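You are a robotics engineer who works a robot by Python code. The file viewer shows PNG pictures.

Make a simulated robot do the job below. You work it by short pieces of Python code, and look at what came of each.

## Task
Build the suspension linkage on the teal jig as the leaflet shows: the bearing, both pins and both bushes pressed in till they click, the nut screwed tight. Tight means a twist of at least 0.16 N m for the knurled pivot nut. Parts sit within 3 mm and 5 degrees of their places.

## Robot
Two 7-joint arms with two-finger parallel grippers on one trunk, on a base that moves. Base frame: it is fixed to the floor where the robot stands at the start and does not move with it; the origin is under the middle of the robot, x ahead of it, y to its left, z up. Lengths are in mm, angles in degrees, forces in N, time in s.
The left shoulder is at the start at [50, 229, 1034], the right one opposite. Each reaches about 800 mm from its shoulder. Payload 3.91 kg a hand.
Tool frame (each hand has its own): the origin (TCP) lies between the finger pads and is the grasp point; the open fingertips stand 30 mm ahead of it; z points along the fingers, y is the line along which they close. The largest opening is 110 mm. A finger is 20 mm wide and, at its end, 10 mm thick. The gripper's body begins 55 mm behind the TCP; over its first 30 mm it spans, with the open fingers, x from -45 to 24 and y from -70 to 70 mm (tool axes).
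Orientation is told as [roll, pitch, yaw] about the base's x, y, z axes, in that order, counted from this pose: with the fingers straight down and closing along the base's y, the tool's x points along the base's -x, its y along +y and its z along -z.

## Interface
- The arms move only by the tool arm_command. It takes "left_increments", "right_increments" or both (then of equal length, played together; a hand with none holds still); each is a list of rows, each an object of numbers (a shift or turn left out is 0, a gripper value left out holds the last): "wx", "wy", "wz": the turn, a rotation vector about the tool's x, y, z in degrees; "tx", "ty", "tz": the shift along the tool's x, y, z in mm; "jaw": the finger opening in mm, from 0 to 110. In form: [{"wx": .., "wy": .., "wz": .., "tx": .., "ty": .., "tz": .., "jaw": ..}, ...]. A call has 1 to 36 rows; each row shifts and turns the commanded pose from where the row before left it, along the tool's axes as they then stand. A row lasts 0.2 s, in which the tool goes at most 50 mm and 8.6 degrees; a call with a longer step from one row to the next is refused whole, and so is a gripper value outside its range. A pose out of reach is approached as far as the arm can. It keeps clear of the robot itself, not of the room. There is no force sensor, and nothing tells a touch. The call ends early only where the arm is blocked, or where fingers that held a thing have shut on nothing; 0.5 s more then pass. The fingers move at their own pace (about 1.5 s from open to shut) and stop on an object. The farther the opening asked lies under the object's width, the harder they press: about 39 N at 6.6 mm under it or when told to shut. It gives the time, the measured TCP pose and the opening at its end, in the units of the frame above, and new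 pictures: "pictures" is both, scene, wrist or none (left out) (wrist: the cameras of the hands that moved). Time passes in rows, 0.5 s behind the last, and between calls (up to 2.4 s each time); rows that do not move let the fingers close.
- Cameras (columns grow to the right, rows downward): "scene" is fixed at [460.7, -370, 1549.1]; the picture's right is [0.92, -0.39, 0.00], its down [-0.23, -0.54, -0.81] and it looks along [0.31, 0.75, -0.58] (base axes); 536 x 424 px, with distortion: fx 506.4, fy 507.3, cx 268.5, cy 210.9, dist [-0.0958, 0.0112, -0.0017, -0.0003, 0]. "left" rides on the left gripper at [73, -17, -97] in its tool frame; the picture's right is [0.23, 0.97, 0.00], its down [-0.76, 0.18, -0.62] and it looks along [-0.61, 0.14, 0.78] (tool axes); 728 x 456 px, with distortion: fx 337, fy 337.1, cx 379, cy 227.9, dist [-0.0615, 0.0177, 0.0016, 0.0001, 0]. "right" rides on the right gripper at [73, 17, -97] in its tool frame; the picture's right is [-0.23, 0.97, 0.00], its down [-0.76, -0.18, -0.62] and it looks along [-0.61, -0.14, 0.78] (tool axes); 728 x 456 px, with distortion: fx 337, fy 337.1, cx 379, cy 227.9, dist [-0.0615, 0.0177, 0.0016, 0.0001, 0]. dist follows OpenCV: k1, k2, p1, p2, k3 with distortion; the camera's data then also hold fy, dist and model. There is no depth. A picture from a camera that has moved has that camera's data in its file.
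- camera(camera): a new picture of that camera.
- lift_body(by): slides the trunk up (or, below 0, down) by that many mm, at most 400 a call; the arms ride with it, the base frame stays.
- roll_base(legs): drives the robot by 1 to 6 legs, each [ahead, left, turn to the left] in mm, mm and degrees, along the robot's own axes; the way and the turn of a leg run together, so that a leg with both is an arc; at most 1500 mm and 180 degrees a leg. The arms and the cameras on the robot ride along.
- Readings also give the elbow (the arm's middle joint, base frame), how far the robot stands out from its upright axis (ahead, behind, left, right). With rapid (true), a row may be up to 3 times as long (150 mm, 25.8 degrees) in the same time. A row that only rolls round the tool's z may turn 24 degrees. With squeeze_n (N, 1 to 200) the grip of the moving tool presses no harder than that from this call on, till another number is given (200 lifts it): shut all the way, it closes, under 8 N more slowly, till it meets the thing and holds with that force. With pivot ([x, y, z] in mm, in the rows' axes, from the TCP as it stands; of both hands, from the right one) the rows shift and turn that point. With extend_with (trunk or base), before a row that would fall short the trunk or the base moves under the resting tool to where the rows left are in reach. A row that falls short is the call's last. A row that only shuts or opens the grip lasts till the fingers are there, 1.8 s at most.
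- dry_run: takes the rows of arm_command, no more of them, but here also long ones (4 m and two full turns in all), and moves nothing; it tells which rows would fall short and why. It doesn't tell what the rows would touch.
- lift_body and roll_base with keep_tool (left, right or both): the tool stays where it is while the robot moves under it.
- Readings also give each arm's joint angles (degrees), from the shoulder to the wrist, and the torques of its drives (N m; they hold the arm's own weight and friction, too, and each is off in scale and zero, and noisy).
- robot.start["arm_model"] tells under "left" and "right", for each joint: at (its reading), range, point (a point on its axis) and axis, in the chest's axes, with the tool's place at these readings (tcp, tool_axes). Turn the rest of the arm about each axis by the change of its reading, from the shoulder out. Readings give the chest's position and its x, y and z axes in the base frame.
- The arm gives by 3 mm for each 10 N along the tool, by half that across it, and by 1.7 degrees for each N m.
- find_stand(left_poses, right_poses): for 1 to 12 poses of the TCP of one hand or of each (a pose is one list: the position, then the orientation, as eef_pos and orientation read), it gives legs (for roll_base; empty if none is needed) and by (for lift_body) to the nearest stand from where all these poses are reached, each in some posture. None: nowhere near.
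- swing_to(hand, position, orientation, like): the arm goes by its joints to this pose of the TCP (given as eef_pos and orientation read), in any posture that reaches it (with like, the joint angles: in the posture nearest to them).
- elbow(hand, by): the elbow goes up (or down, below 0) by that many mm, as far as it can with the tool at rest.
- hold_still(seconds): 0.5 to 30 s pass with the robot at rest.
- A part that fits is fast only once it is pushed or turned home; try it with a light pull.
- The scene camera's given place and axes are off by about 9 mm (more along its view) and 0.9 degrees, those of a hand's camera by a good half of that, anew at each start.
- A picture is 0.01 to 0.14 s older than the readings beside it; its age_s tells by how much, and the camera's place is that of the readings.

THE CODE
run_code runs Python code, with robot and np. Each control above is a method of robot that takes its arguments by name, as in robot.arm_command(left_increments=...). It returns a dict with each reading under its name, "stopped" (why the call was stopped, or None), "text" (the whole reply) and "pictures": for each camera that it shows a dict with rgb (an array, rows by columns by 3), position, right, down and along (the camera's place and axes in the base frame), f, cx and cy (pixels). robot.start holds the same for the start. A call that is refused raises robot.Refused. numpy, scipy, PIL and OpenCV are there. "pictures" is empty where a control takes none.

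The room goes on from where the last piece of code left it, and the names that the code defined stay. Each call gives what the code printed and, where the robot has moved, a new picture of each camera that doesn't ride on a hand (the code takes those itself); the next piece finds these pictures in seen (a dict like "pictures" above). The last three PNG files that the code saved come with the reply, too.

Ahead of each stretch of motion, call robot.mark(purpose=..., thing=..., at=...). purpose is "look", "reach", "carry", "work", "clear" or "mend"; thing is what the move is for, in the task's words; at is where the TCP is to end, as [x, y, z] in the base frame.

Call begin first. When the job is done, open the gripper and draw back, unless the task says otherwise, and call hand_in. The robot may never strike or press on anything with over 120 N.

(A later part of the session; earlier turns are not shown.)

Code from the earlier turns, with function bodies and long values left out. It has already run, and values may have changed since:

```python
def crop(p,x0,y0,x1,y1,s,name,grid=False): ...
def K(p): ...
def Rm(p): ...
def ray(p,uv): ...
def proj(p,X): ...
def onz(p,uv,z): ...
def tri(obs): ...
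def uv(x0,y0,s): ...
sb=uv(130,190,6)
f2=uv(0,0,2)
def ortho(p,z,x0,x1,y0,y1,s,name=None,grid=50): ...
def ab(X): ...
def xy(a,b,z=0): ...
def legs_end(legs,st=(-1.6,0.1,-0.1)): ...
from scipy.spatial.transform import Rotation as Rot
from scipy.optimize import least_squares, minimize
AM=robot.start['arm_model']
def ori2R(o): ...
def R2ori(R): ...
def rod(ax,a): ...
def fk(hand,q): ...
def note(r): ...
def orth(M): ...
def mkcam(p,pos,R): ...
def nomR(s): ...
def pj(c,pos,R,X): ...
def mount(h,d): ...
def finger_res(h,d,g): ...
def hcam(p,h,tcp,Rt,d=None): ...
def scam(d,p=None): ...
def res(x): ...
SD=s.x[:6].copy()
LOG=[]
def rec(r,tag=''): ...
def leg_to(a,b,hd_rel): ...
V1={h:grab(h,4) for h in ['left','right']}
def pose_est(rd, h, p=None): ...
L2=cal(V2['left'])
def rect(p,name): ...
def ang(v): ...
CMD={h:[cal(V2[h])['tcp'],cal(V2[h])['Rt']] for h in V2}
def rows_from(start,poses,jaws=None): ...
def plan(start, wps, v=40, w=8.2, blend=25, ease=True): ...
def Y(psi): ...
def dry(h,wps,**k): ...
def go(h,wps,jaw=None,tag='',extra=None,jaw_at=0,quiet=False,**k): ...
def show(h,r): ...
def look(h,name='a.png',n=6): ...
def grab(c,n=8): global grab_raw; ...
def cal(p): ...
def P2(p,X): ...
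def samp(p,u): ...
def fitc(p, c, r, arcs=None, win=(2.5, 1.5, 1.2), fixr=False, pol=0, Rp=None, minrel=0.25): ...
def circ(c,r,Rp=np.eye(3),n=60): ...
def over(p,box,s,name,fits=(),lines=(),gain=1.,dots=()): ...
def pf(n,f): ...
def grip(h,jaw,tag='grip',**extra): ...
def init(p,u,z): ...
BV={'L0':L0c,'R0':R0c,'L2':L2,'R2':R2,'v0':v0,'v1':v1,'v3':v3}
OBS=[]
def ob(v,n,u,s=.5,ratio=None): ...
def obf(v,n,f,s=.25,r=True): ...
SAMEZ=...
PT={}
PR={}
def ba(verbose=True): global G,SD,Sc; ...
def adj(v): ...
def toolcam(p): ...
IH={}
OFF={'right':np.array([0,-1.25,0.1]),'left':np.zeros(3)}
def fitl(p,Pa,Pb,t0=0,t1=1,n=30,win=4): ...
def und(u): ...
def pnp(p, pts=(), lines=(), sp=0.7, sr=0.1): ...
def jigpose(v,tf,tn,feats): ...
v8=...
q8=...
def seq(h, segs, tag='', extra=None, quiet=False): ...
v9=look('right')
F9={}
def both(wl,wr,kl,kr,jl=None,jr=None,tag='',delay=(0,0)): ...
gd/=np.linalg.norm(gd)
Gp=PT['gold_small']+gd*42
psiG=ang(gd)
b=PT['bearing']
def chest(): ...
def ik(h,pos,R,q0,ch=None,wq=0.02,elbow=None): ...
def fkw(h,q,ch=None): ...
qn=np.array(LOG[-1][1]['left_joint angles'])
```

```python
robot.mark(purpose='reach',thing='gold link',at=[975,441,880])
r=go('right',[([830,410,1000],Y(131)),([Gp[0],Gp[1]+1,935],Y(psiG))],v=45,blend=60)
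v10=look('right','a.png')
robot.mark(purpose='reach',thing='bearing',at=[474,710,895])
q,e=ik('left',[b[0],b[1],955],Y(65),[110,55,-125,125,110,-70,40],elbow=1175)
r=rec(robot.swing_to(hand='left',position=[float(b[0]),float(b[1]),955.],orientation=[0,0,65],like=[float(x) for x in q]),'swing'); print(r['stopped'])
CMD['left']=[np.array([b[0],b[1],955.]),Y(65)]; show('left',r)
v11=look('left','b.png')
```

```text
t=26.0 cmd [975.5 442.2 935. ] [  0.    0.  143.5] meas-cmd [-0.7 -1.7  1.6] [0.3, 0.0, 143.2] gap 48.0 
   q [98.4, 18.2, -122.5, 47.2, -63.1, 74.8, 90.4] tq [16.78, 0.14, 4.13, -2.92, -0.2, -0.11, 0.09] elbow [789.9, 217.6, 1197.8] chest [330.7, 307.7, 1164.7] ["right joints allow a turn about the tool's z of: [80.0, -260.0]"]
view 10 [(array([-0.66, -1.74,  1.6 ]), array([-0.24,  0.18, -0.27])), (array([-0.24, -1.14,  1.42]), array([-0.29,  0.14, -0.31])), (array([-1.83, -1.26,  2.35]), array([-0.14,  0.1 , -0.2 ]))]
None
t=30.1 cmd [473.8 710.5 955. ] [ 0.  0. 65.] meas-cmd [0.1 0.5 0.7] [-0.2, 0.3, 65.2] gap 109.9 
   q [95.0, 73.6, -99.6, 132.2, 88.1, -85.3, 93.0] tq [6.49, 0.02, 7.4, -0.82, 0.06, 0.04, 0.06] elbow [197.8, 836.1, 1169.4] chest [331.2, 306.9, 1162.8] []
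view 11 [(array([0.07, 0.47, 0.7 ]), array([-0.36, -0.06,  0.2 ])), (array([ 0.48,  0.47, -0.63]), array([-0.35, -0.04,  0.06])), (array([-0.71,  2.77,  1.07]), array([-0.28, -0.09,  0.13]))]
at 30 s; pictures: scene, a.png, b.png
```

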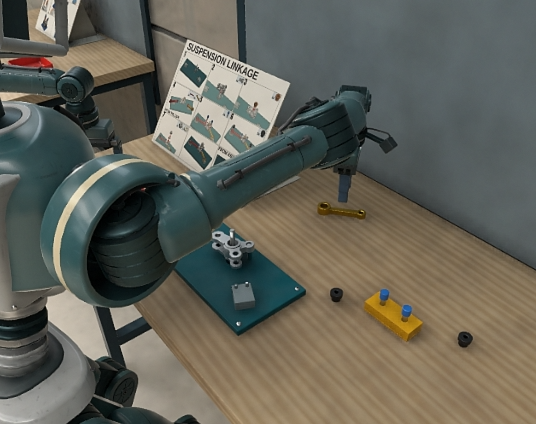

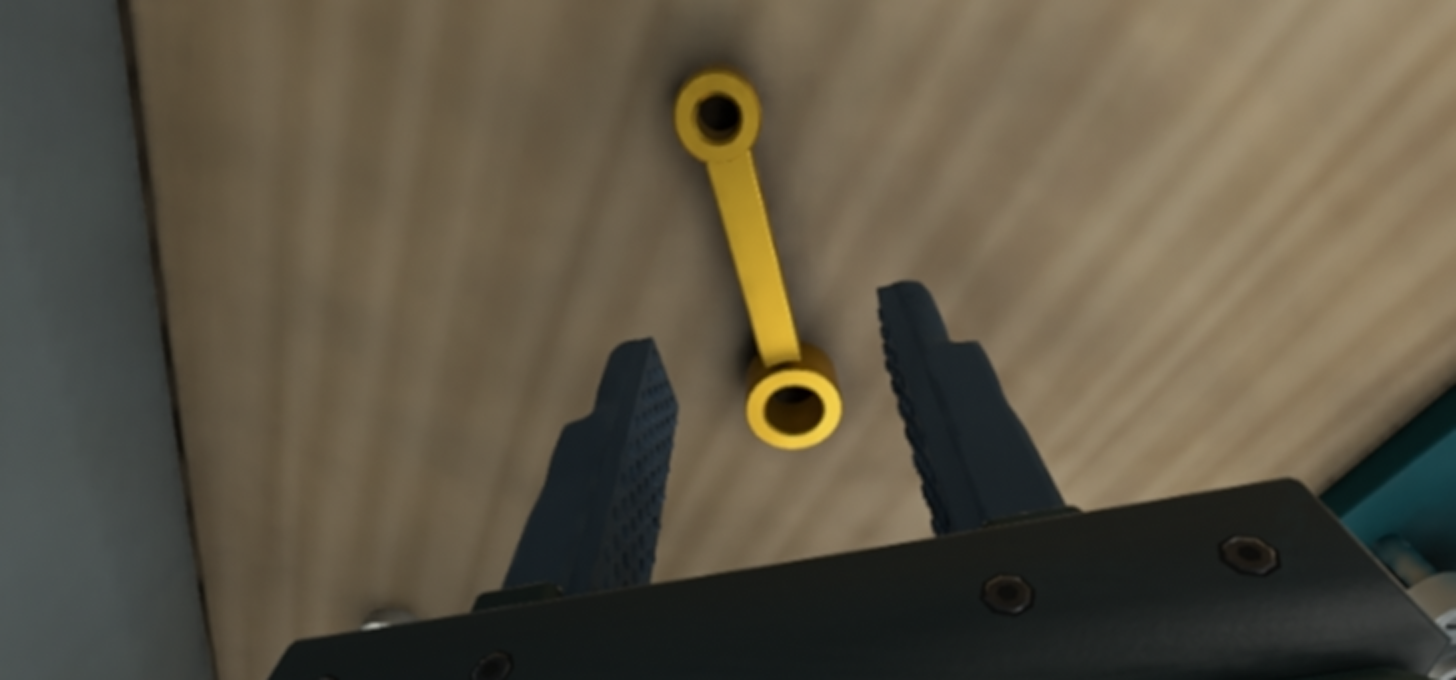

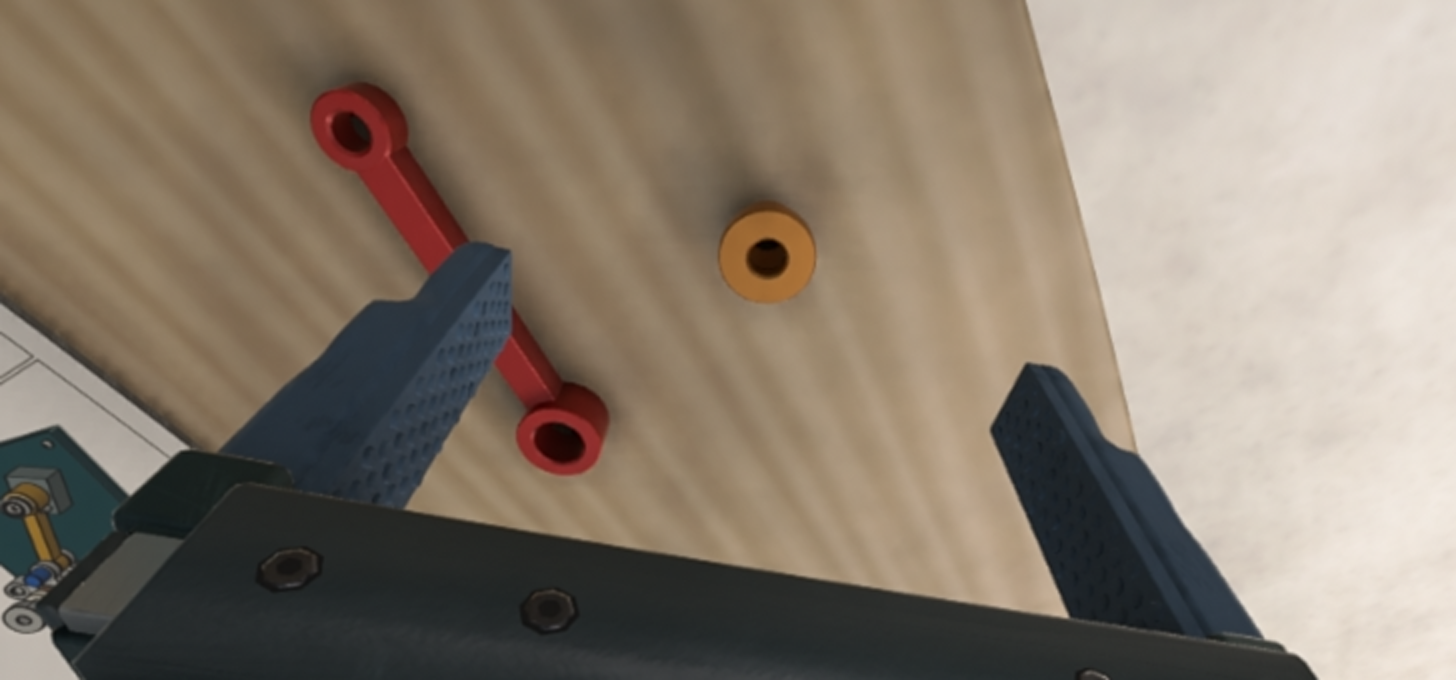

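```python
L1=cal(V1['left']); BV.update(L1=L1,v9=v9,v10=v10,v11=v11)
fb={}
for vn in ['L0','L1','v11']:
    q=adj(vn); f=fitc(q,PT['bearing'],14,win=(3,2,1.5)); fb[vn]=f; pf(vn,f); ob(vn,'bearing',f['uv'],.25,f['r']/(q['position'][2]-f['c'][2]))
fr={}
for n,u,z,r_ in [('red_small',f2(351,132),860,11),('red_big',f2(559,440),867,13)]:
    fr[n]=fitc(v11,onz(v11,u,z),r_,win=(1.5,1,.8)); pf(n,fr[n]); obf('v11',n,fr[n],.3)
ob('S','red_big',f2(267,354),.7);ob('S','red_small',sb(120,56),.6)
f=fitc(L2,onz(L2,f2(511,74),867),13,win=(2,1.5)); pf('L2 red',f); obf('L2','red_big',f,.5,False)
fg={}
for n,u,z,r_ in [('gold_small',f2(718,119),860,11),('gold_big',f2(794,409),867,13)]:
    fg[n]=fitc(v10,onz(v10,u,z),r_,win=(1.5,1,.8)); pf(n,fg[n]); obf('v10',n,fg[n],.3)
for n in ['stud','post']: obf('v9',n,F9[n],.4,False)
c9=uv(300,20,4); ob('v9','scrFL',c9(131,1032),.6); ob('v9','pegL2',c9(395,993),.6); ob('v9','pegL1',c9(494,979),.6); ob('v9','washer',f2(58,580),.5); ob('v9','lfbase',f2(113,505),.8); ob('v9','lfBR',f2(487,509),1.)
ba(['bearing','red_small','red_big','gold_small','gold_big','stud','boss','post','cNL','washer','nut','lfbase','pegL1','pegL2','pegR1','pegR2'])
b=PT['bearing']
for vn,nm_ in [('L0','a.png'),('L1','b.png'),('v11','c.png')]:
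    q=adj(vn); u=fb[vn]['uv'].astype(int); hw=36 if vn=='v11' else 22
    over(q,(u[0]-hw,u[1]-hw,u[0]+hw,u[1]+hw),800//(2*hw),nm_,[fb[vn]],lines=[circ(b-[0,0,6],PR['bearing']),circ([b[0],b[1],848],10.3)],gain=1.4)
```

```text
L0 [474.93, 711.69, 870.35] r 13.84 n 82/90 rms 0.33
L1 [475.16, 713.17, 870.35] r 13.81 n 86/90 rms 0.36
v11 [475.21, 714.11, 870.35] r 13.69 n 74/90 rms 0.17
red_small [580.34, 658.41, 860.0] r 10.80 n 73/90 rms 0.09
red_big [560.57, 766.22, 867.0] r 14.65 n 81/90 rms 0.18
L2 red [560.08, 766.9, 867.0] r 14.83 n 89/90 rms 0.23
gold_small [1008.94, 419.4, 860.0] r 10.28 n 66/90 rms 0.11
gold_big [940.29, 468.99, 867.0] r 14.65 n 90/90 rms 0.10
rms 0.48874247161334045 outl []
L [-3.27 -1.43 -1.58  0.38 -0.26  0.04] [0.33 0.2  0.67 0.06 0.08 0.07]
R [ 0.05 -2.46 -5.73 -0.13  0.14  0.21] [0.34 0.16 0.67 0.05 0.08 0.06]
[  9.53  30.09  55.59  23.   -63.5   45.92  25.16] [  3.16  13.32 -12.49  -0.22   0.38   0.07]
bearing [475.26 713.94 869.48] [0.55 0.97 1.69] 13.8
boss [690.55 377.49 874.27] [0.36 0.36 1.12] 17.17
cNL [537.31 524.15 862.04] [0.7  0.72 1.03] 0
gold_big [940.45 468.19 867.46] [0.5  0.52 0.96] 14.64
gold_small [1009.19  418.34  861.9 ] [0.57 0.55 1.65] 10.19
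lfbase [955.91 620.25 848.53] [4.7  6.17 5.29] 0
nut [963.1  772.86 867.78] [10.64 21.1  11.9 ] 0
pegL1 [617.78 490.6  888.91] [0.6  0.71 1.03] 0
pegL2 [636.13 500.45 888.93] [0.59 0.74 1.03] 0
pegR1 [661.84 282.02 888.2 ] [1.05 0.87 1.28] 0
pegR2 [682.02 278.23 888.21] [1.08 0.89 1.28] 0
post [720.93 367.5  899.17] [0.37 0.38 1.17] 0
red_big [560.97 766.29 866.28] [0.77 0.85 1.44] 14.72
red_small [579.63 657.78 861.3 ] [1.1  0.64 1.78] 10.74
stud [690.55 377.48 937.66] [0.36 0.36 0.92] 4.1
washer [994.1  682.57 856.05] [3.8  5.27 3.8 ] 0
v9 [-0.03 -0.34 -0.45 -0.02 -0.    0.01]
v10 [-0.01 -0.52 -0.1  -0.01  0.   -0.  ]
v11 [ 0.01 -0.36 -0.19 -0.02  0.01  0.  ]
at 30 s; pictures: a.png, b.png, c.png
```

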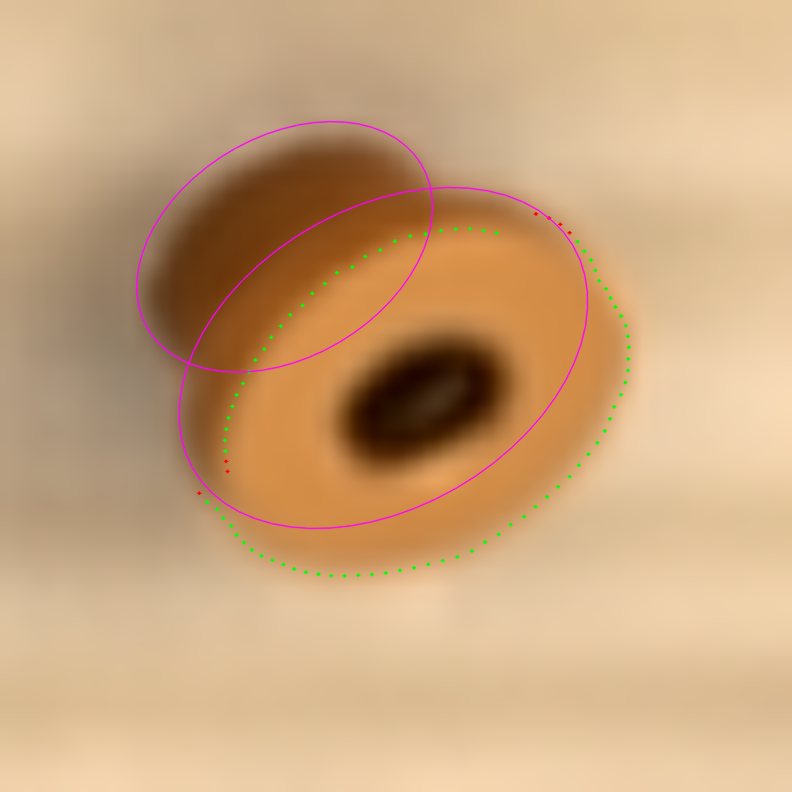

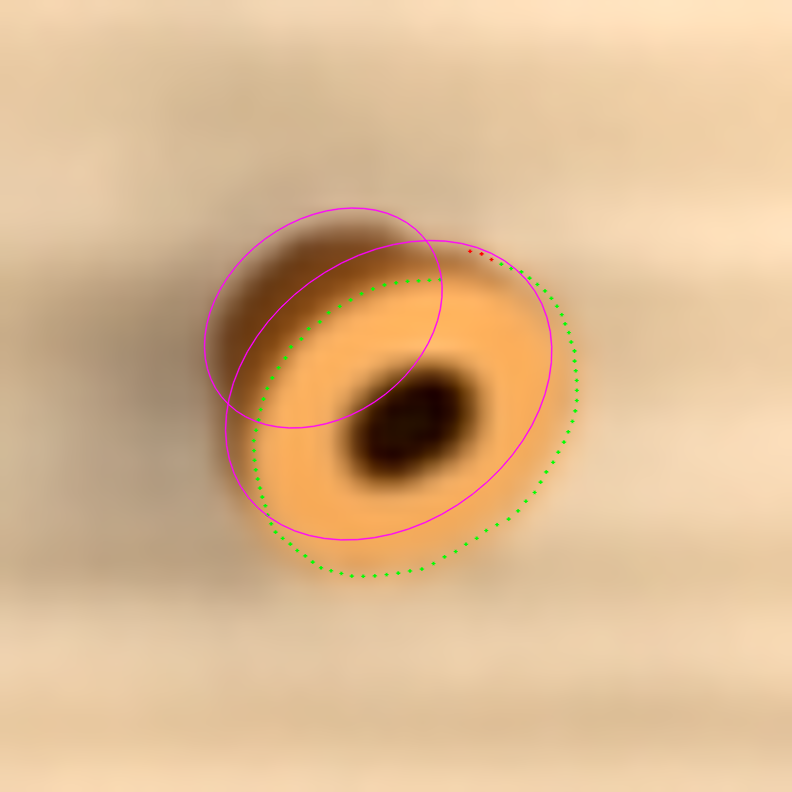

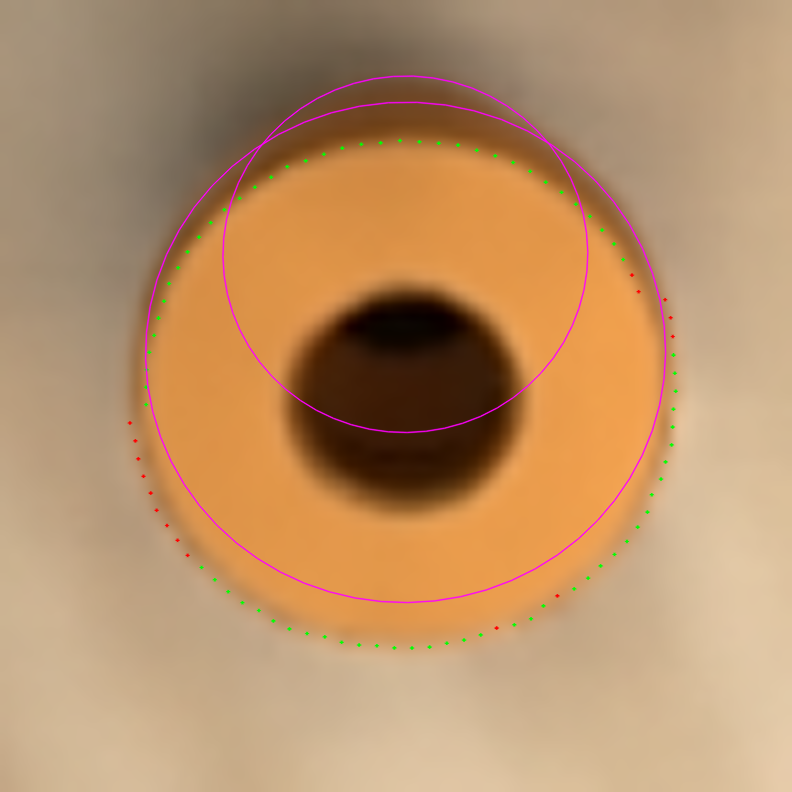

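```python
r=go('left',[([b[0]+.1,b[1]-.8,895],Y(65))],jaw=42,v=14)
v12=look('left')
BV['v12']=v12
for vn in ['L0','L1','v11','v12']:
    q=adj(vn); f=fitc(q,PT['bearing'],5.9,win=(2,1.2,1)); pf(vn,f); ob(vn,'bearing',f['uv'],.25,f['r']/(q['position'][2]-f['c'][2]) if vn[0]=='v' else None)
PR['bearing']=5.9
fs=[f]
for n,r_ in [('red_small',10.7),('red_big',14.7)]:
    f=fitc(adj('v12'),PT[n],r_,win=(2,1,.8)); pf(n,f); fs.append(f); fr[n]=f
over(v12,(0,0,728,340),2,'a.png',fs)
```

```text
t=31.6 cmd [475.4 713.1 895. ] [ 0.  0. 65.] meas-cmd [-0.9  0.3 -0.4] [-0.2, -0.3, 65.2] gap 42.2 
   q [86.7, 71.9, -103.6, 129.7, 78.1, -77.8, 93.9] tq [7.07, 0.58, 7.11, 0.13, -0.1, 0.06, 0.14] elbow [209.2, 835.8, 1148.5] chest [331.2, 306.9, 1162.9] ["left joints allow a turn about the tool's z of: [260.0, -80.0]"]
view 12 [(array([-0.86,  0.26, -0.4 ]), array([ 0.19, -0.31,  0.2 ])), (array([ 0.65,  0.8 , -0.47]), array([ 0.15, -0.18,  0.29])), (array([-0.11,  0.13,  0.09]), array([ 0.05, -0.11,  0.22]))]
L0 [474.92, 713.8, 869.48] r 5.19 n 90/90 rms 0.17
L1 [475.55, 713.75, 869.48] r 5.25 n 90/90 rms 0.09
v11 [475.25, 713.76, 869.48] r 5.93 n 85/90 rms 0.10
v12 [475.23, 713.94, 869.48] r 6.10 n 78/90 rms 0.10
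red_small [579.16, 658.13, 861.3] r 10.68 n 71/90 rms 0.06
red_big [559.84, 765.5, 866.28] r 14.88 n 14/90 rms 0.18
at 32 s; pictures: scene, a.png
```

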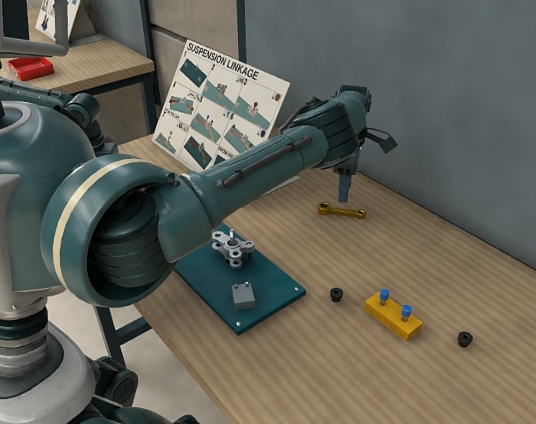

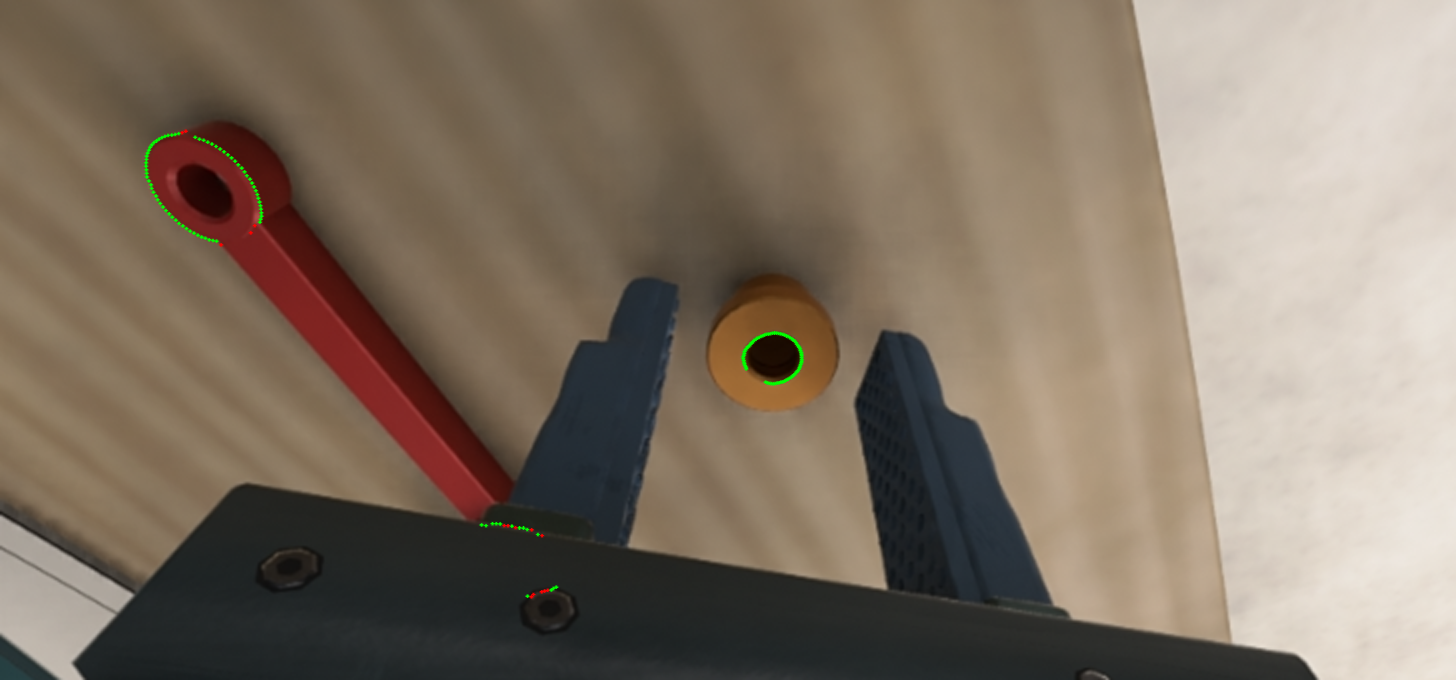

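```python
OBS[:]=[(o[0],o[1],o[2],o[3],None) if o[1]=='bearing' else o for o in OBS]
obf('v12','red_small',fr['red_small'],.3)
r=grip('left',0)
v13=look('left',None)
t=toolcam(v13); q=adj('v12'); c=q['Rt'].T@(PT['bearing']-q['tcp']); print(c)
f=fitc(t,c,6,win=(1.5,1,.7)); pf('bore',f); f_=fitc(t,c,13.6,win=(1.5,1,.7)); pf('flange',f_)
g=r['left_finger_gap']/2
over(t,(320,120,460,230),8,'a.png',[f,f_],lines=[[[9.5,s_*g,30],[-9.5,s_*g,30]] for s_ in(-1,1)]+[circ(f['c']+[0,0,5],14),circ(f['c']+[0,0,20],10)],gain=1.5)
```

```text
t=32.4 cmd [475.4 713.1 895. ] [ 0.  0. 65.] meas-cmd [-0.9  0.3 -0.3] [-0.2, -0.3, 65.2] gap 27.0 
   q [86.7, 71.9, -103.6, 129.8, 78.1, -77.8, 93.9] tq [7.08, 0.79, 6.92, -0.13, -0.07, 0.02, 0.09] elbow [209.2, 835.8, 1148.5] chest [331.2, 306.9, 1162.9] ["left joints allow a turn about the tool's z of: [260.0, -80.0]"]
view 13 [(array([-0.86,  0.26, -0.3 ]), array([ 0.19, -0.31,  0.2 ])), (array([ 0.48,  0.23, -0.38]), array([ 0.13, -0.18,  0.19])), (array([-0.15,  0.05,  0.11]), array([ 0.06, -0.14,  0.22]))]
[-0.3  0.2 25.3]
bore [-0.12, 0.09, 25.26] r 6.13 n 82/90 rms 0.07
flange [0.02, 0.2, 25.26] r 13.58 n 65/90 rms 0.12
at 32 s; pictures: scene, a.png
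```

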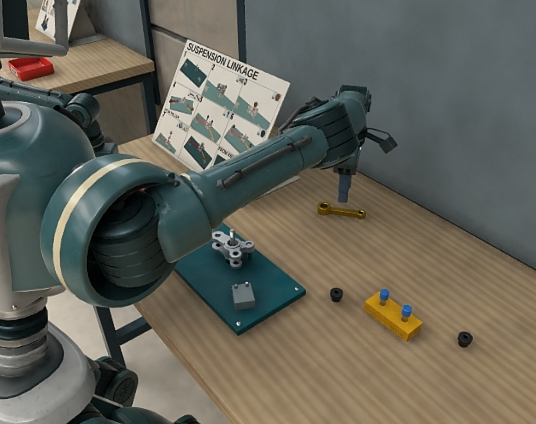

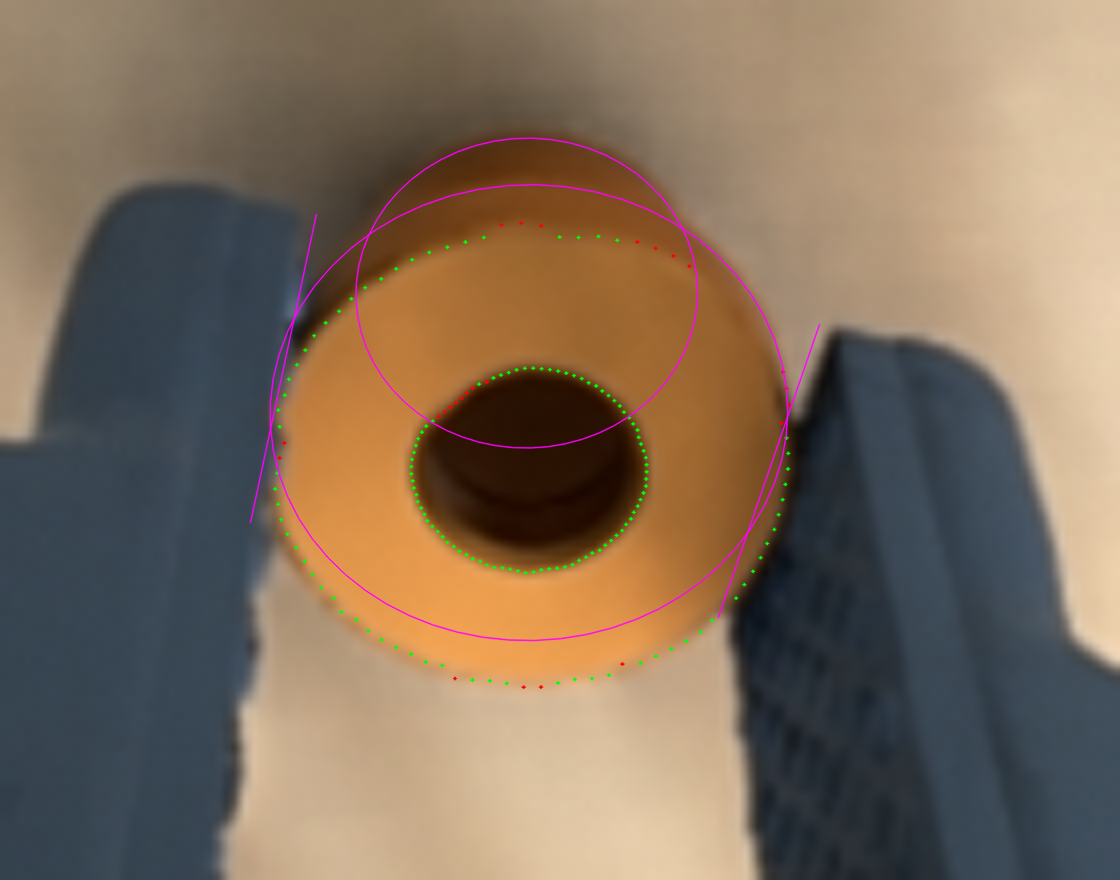

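```python
IHB=np.array([-0.1,0.1,25.3])
robot.mark(purpose='carry',thing='bearing',at=[690,377,937])
OFF['left']=np.array([0,0.5,0]); psiB=75
T=PT['stud']-OFF['left']; T[2]=987
wps=[([b[0]+5,b[1]-8,935],Y(65)),([650,440,1000],Y(psiB)),(T+[0,0,10],Y(psiB)),(T,Y(psiB))]
d=dry('left',wps+[(T-[0,0,70],Y(psiB))],v=35)
if 'every row' in d['text']:
    r=go('left',wps,v=35)
    v14=look('left')
```

```text
16 every row is in reach
t=35.7 cmd [690.5 377.  987. ] [ 0.  0. 75.] meas-cmd [-0.2  0.4 -1.3] [0.1, 0.0, 75.2] gap 27.0 
   q [94.8, -5.7, -92.4, 90.3, 94.8, -87.2, 140.4] tq [10.85, 1.05, 8.9, -1.74, -0.18, 0.04, 0.14] elbow [544.9, 643.1, 1191.7] chest [331.2, 306.9, 1162.9] ["left joints allow a turn about the tool's z of: [310.0, -30.0]"]
view 14 [(array([-0.25,  0.42, -1.3 ]), array([0.03, 0.1 , 0.2 ])), (array([-0.44,  0.84, -2.85]), array([0.05, 0.08, 0.22])), (array([ 0.93,  2.1 , -0.85]), array([0.19, 0.06, 0.12]))]
at 36 s; pictures: scene, a.png
```

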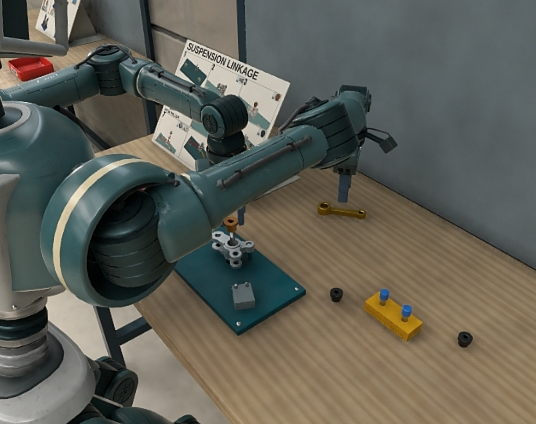

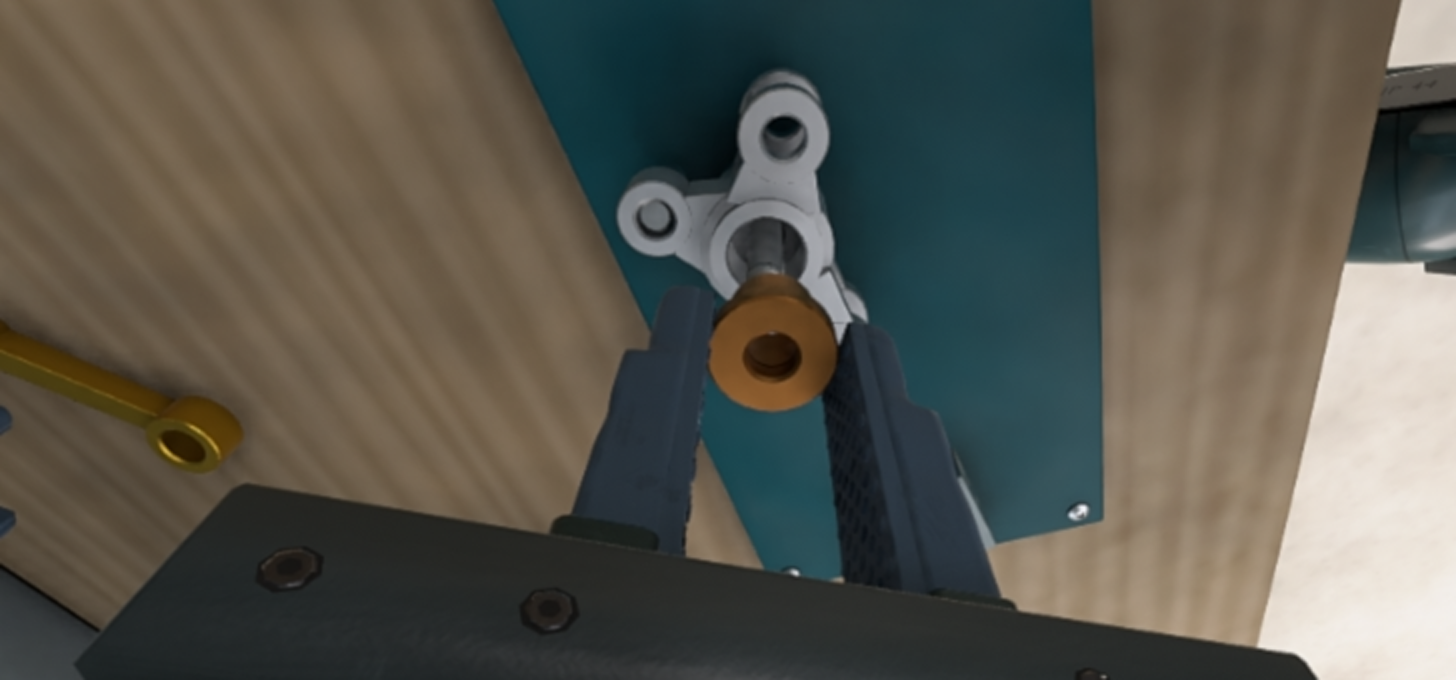

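```python
BV['v14']=v14; BV['v8']=v8
F14={}
for n,r_,arcs in [('hub',11.1,[(130,380)]),('ea',11.2,[(120,390)]),('et',10.3,[(-140,100)]),('post',4.1,None)]:
    F14[n]=fitc(v14,F9[n]['c'],r_,arcs,win=(1.5,.8,.5)); pf(n,F14[n])
F14['gold_big']=fitc(v14,PT['gold_big'],14.65,win=(2,1.2,1)); pf('gold',F14['gold_big'])
for n in ['hub','ea','et']: obf('v14','J'+n,F14[n],.25)
for n in ['hub','ea','et','eb']: obf('v9','J'+n,F9[n],.25); PT['J'+n]=F9[n]['c']
obf('v14','post',F14['post'],.4,False); obf('v14','gold_big',F14['gold_big'],.5,False)
ob('v14','scrNL',f2(1078,511),.5); ob('v14','cNL',f2(1104,520),.6)
for n,r_,arcs in [('hub',11.1,[(150,450)]),('eb',13.3,[(-10,250)]),('ea',11.2,[(130,390)]),('et',10.24,[(-140,100)])]:
    f=fitc(q8,q8['tcp']+q8['Rt']@IH[n],r_,arcs,win=(.8,.5)); ob('v8','J'+n,f['uv'],.6,None)
ob('v8','stud',(270+547/5-.5,70+833/5-.5),.4); ob('v8','post',(270+196/5-.5,70+298/5-.5),.4)
SAMEZ[6]=['hub','eb']; SAMEZ.append(['Jhub','Jeb']); SAMEZ.append(['pegL1','pegR1'])
ba(['Jhub','Jea','Jeb','Jet','hub','ea','eb','et','bearing','red_small','red_big','gold_small','gold_big','stud','boss','post','cNL'])
q=adj('v14'); f=fitc(toolcam(v14),IHB,6.1,win=(1,.7)); pf('inhand',f)
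print('err',q['tcp']+q['Rt']@(f['c']+[0,0,20])-PT['stud'], q['tcp']-q['cmd'][0])
over(q,(290,20,440,220),5,'a.png',F14.values(),gain=1.3)
S2=scam(SD,grab('scene',6)); over(S2,(205,205,265,272),14,'b.png',lines=[[PT['boss'],PT['stud']+[0,0,25]]],gain=1.3)
```

```text
hub [691.7, 377.95, 906.54] r 11.21 n 60/63 rms 0.06
ea [686.74, 347.27, 906.45] r 11.20 n 64/68 rms 0.09
et [721.84, 368.74, 900.72] r 10.34 n 60/60 rms 0.07
post [721.5, 368.12, 898.48] r 4.47 n 65/90 rms 0.15
gold [940.93, 467.46, 867.46] r 14.98 n 88/90 rms 0.24
rms 0.4821741409067209 outl []
L [-3.18 -1.48 -1.6   0.37 -0.29  0.02] [0.31 0.17 0.65 0.05 0.08 0.06]
R [ 0.14 -2.43 -5.77 -0.12  0.13  0.22] [0.32 0.15 0.66 0.05 0.07 0.05]
[  9.54  30.1   55.63  23.03 -63.52  45.96  25.19] [  3.7   14.37 -11.71  -0.26   0.42   0.06]
Jea [685.96 347.03 906.79] [0.33 0.45 1.6 ] 11.18
Jeb [671.67 409.77 909.14] [0.39 0.73 1.27] 13.11
Jet [720.68 367.89 902.75] [0.33 0.6  1.69] 10.27
Jhub [690.87 376.72 909.14] [0.3  0.52 1.27] 10.98
bearing [475.25 713.86 869.66] [0.42 0.86 1.51] 5.9
boss [690.85 377.58 875.05] [0.29 0.33 1.01] 17.11
cNL [537.83 524.3  862.33] [0.57 0.64 0.93] 0
ea [990.68 319.65 879.38] [0.53 0.43 1.41] 11.39
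eb [1019.25  261.36  881.35] [0.58 0.58 1.08] 13.36
et [961.39 291.21 874.71] [0.4  0.5  1.23] 10.21
gold_big [940.51 468.09 867.36] [0.48 0.47 0.89] 14.64
gold_small [1009.28  418.19  861.96] [0.56 0.53 1.62] 10.18
hub [993.04 289.26 881.33] [0.48 0.49 1.08] 0
post [720.89 367.73 899.33] [0.29 0.35 0.98] 0
red_big [560.95 766.54 866.27] [0.71 0.82 1.39] 14.71
red_small [579.85 658.1  860.85] [1.   0.5  1.42] 10.74
stud [690.85 377.58 938.39] [0.29 0.33 0.8 ] 4.08
v12 [ 0.02 -0.12  0.22 -0.01 -0.01 -0.01]
v14 [-0.77 -0.22  0.08  0.01  0.01  0.03]
v8 [ 0.36 -0.37 -0.2   0.02 -0.03 -0.  ]
inhand [-0.15, 0.09, 25.3] r 6.18 n 81/90 rms 0.07
err [-1.1  0.6  1.7] [-0.7  0.9 -1.6]
at 36 s; pictures: a.png, b.png
```

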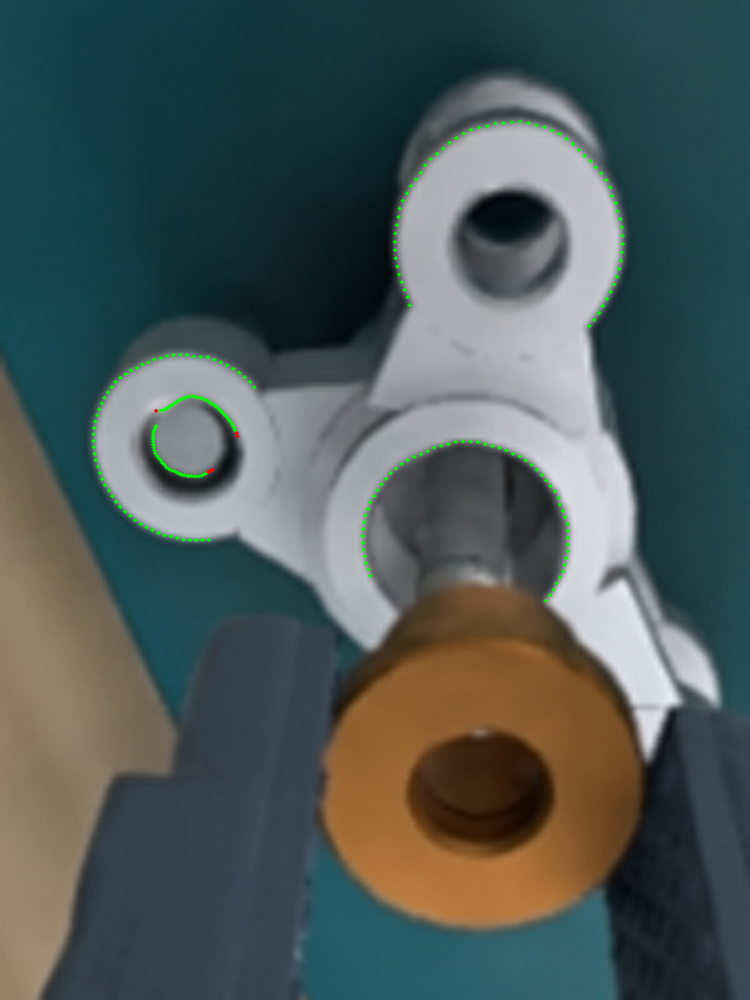

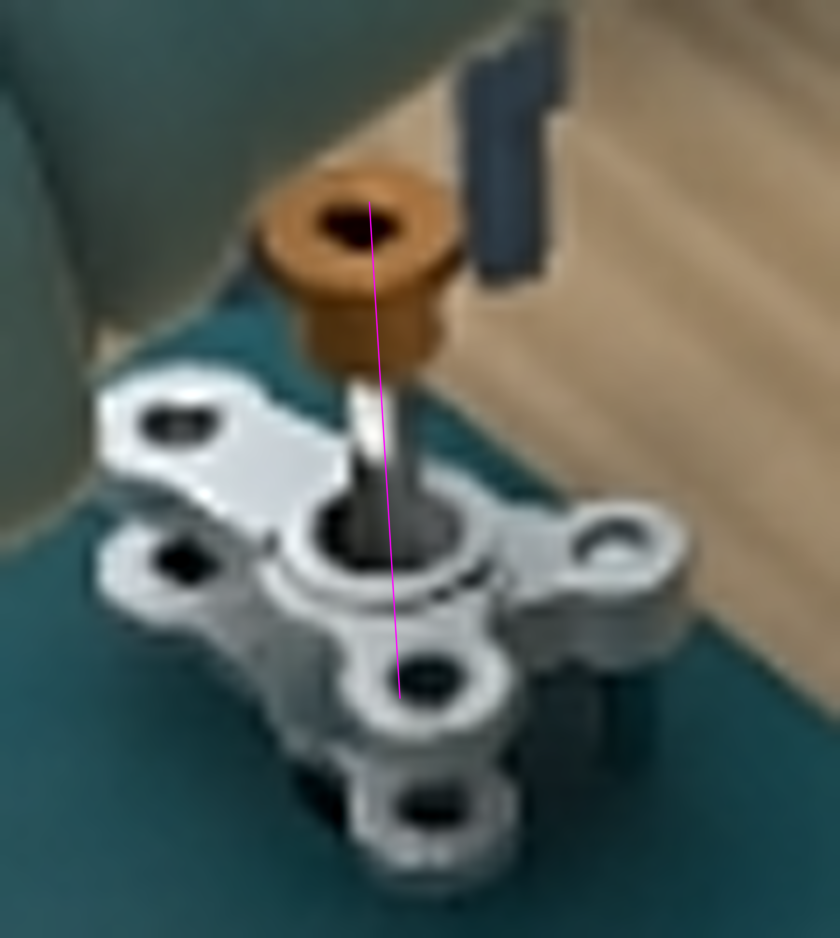

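```python
def zerr(h):
    rd=LOG[-1][1]; e=pose_est(rd,h); return float(np.mean([x[0][2] for x in e])-CMD[h][0][2])
T=CMD['left'][0]+[0.7,-0.3,0]
r=go('left',[(T+[0,0,-1],Y(psiB)),(T+[0,0,-12],Y(psiB))],v=4,blend=1)
if zerr('left')<2.5:
    r=go('left',[(T+[0,0,-26],Y(psiB))],v=6)
    if zerr('left')<2.5: r=go('left',[(T+[0,0,-38],Y(psiB))],v=5)
v15=look('left')
def rockpose(v,which,extra_pts=(),draw=None):
    ar=dict(Jea=[(130,390)],Jet=[(-140,100)],Jeb=[(-10,250)]); pts_=list(extra_pts); fs=[]
    for n in which:
        a=which[n] if isinstance(which,dict) and which[n] else ar[n]
        f=fitc(v,PT[n],PR[n],a,win=(1.8,.9,.6)); pf(n,f); pts_.append((PT[n],f['uv'],.25)); fs.append(f)
    if draw: over(v,(0,0,728,340),2,draw,fs)
    return pnp(v,pts_)
q=rockpose(v15,dict(Jea=[(150,360)],Jet=[(-130,60)]),draw='a.png'); f=fitc(toolcam(v15),IHB,13.6,win=(1,.7)); pf('inhand',f); print(q['tcp']+q['Rt']@IHB-PT['Jhub'])
```

```text
t=36.9 cmd [691.2 376.7 975. ] [ 0.  0. 75.] meas-cmd [-0.   1.4  2.2] [0.1, -0.3, 75.2] gap 27.0 
   q [93.9, -6.1, -93.3, 89.8, 93.9, -86.6, 140.2] tq [10.35, 0.74, 9.2, -1.56, -0.16, 0.14, 0.06] elbow [544.5, 640.5, 1182.6] chest [331.2, 307.0, 1162.9] ["left joints allow a turn about the tool's z of: [310.0, -30.0]"]
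t=38.1 cmd [691.2 376.7 961. ] [ 0.  0. 75.] meas-cmd [ 1.   2.  -0.3] [0.1, 0.0, 75.2] gap 27.0 
   q [92.4, -6.1, -94.6, 89.8, 92.4, -85.3, 140.3] tq [10.65, 0.58, 8.39, -1.65, -0.15, 0.04, 0.08] elbow [546.6, 640.3, 1174.2] chest [331.2, 306.9, 1162.9] ["left joints allow a turn about the tool's z of: [310.0, -30.0]"]
t=39.1 cmd [691.2 376.7 949. ] [ 0.  0. 75.] meas-cmd [-0.3  0.9  0.3] [0.1, -0.4, 75.1] gap 27.0 
   q [91.3, -6.2, -95.6, 89.8, 91.3, -84.6, 140.5] tq [9.8, -0.99, 8.91, -0.3, 0.43, 0.4, 0.12] elbow [548.2, 640.6, 1169.9] chest [331.2, 307.1, 1162.9] ["left joints allow a turn about the tool's z of: [310.0, -30.0]"]
view 15 [(array([-0.35,  0.92,  0.3 ]), array([ 0.41, -0.01,  0.1 ])), (array([-0.41,  0.98, -0.74]), array([0.28, 0.13, 0.23])), (array([-0.38,  1.74,  1.17]), array([0.28, 0.04, 0.16]))]
Jea [685.78, 347.2, 906.79] r 11.14 n 47/53 rms 0.12
Jet [720.12, 368.0, 902.75] r 10.33 n 44/48 rms 0.09
pnp d [ 0.29 -0.4   0.75 -0.01 -0.01 -0.03] sd [0.12 0.2  0.5  0.1  0.1  0.09] res [ 0.8  0.1 -1.  -0.1] true-cmd [-0.09  0.81  0.99] [0.31 0.04 0.13]
inhand [-0.18, 0.12, 25.3] r 13.57 n 65/90 rms 0.08
[ 0.2  1.  15.5]
at 39 s; pictures: scene, a.png
```

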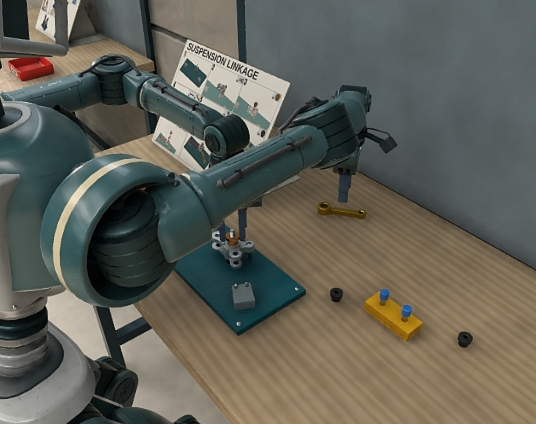

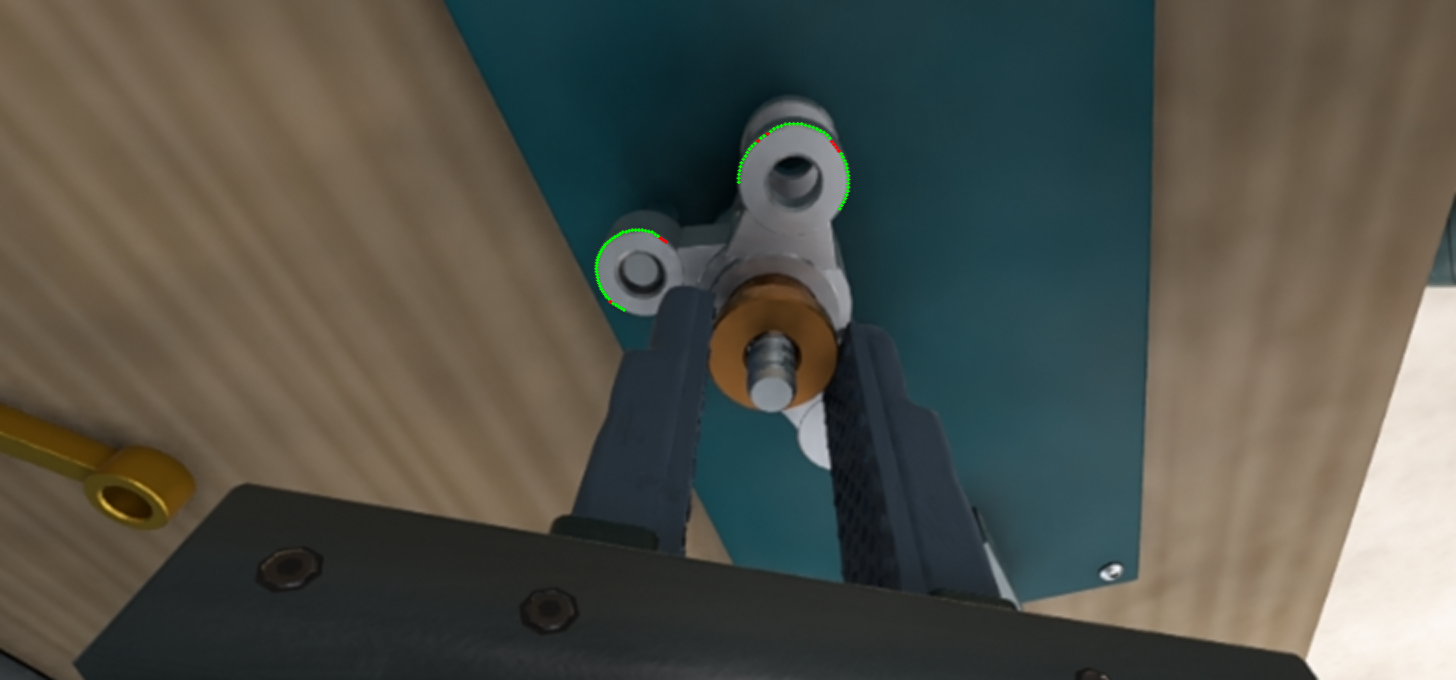

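```python
robot.mark(purpose='work',thing='bearing',at=[691,377,938])
T=CMD['left'][0]+[-0.1,-0.3,-21]
r=go('left',[(T,Y(psiB))],v=3)
v16=look('left')
q=rockpose(v16,dict(Jea=[(150,360)],Jet=[(-130,40)]),draw='a.png'); f=fitc(toolcam(v16),IHB,13.6,win=(1.5,1,.7)); pf('inhand',f); print(q['tcp']+q['Rt']@IHB-PT['Jhub'])
crop(v16,280,40,460,240,5,'b.png')
S2=scam(SD,grab('scene',6)); over(S2,(205,205,265,272),14,'c.png',gain=1.3)
```

```text
t=41.1 cmd [691.1 376.4 928. ] [ 0.  0. 75.] meas-cmd [-0.8  1.   9.3] [0.0, -0.4, 75.1] gap 27.0 
   q [90.0, -6.5, -96.6, 89.1, 90.0, -83.7, 140.2] tq [4.08, -2.66, 1.05, -1.63, -0.36, 1.08, 0.11] elbow [547.5, 638.4, 1162.6] chest [329.8, 306.1, 1162.7] ["left joints allow a turn about the tool's z of: [310.0, -30.0]"]
view 16 [(array([-0.85,  1.02,  9.3 ]), array([ 0.39, -0.1 ,  0.1 ])), (array([0.64, 0.  , 8.5 ]), array([ 0.28, -0.06,  0.2 ])), (array([ 0.58,  1.63, 10.19]), array([ 0.22, -0.11,  0.08]))]
Jea [686.31, 346.32, 906.79] r 11.11 n 47/53 rms 0.07
Jet [720.5, 367.18, 902.75] r 10.38 n 43/43 rms 0.10
pnp d [-0.18  0.28  1.13 -0.01 -0.   -0.07] sd [0.11 0.2  0.5  0.1  0.1  0.1 ] res [ 1.   0.6 -1.1 -0.5] true-cmd [-0.06  1.16 10.46] [ 0.28 -0.09  0.06]
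inhand [-0.1, 0.12, 25.3] r 13.60 n 58/90 rms 0.09
[0.2 1.1 4. ]
at 41 s; pictures: scene, a.png, b.png, c.png
```

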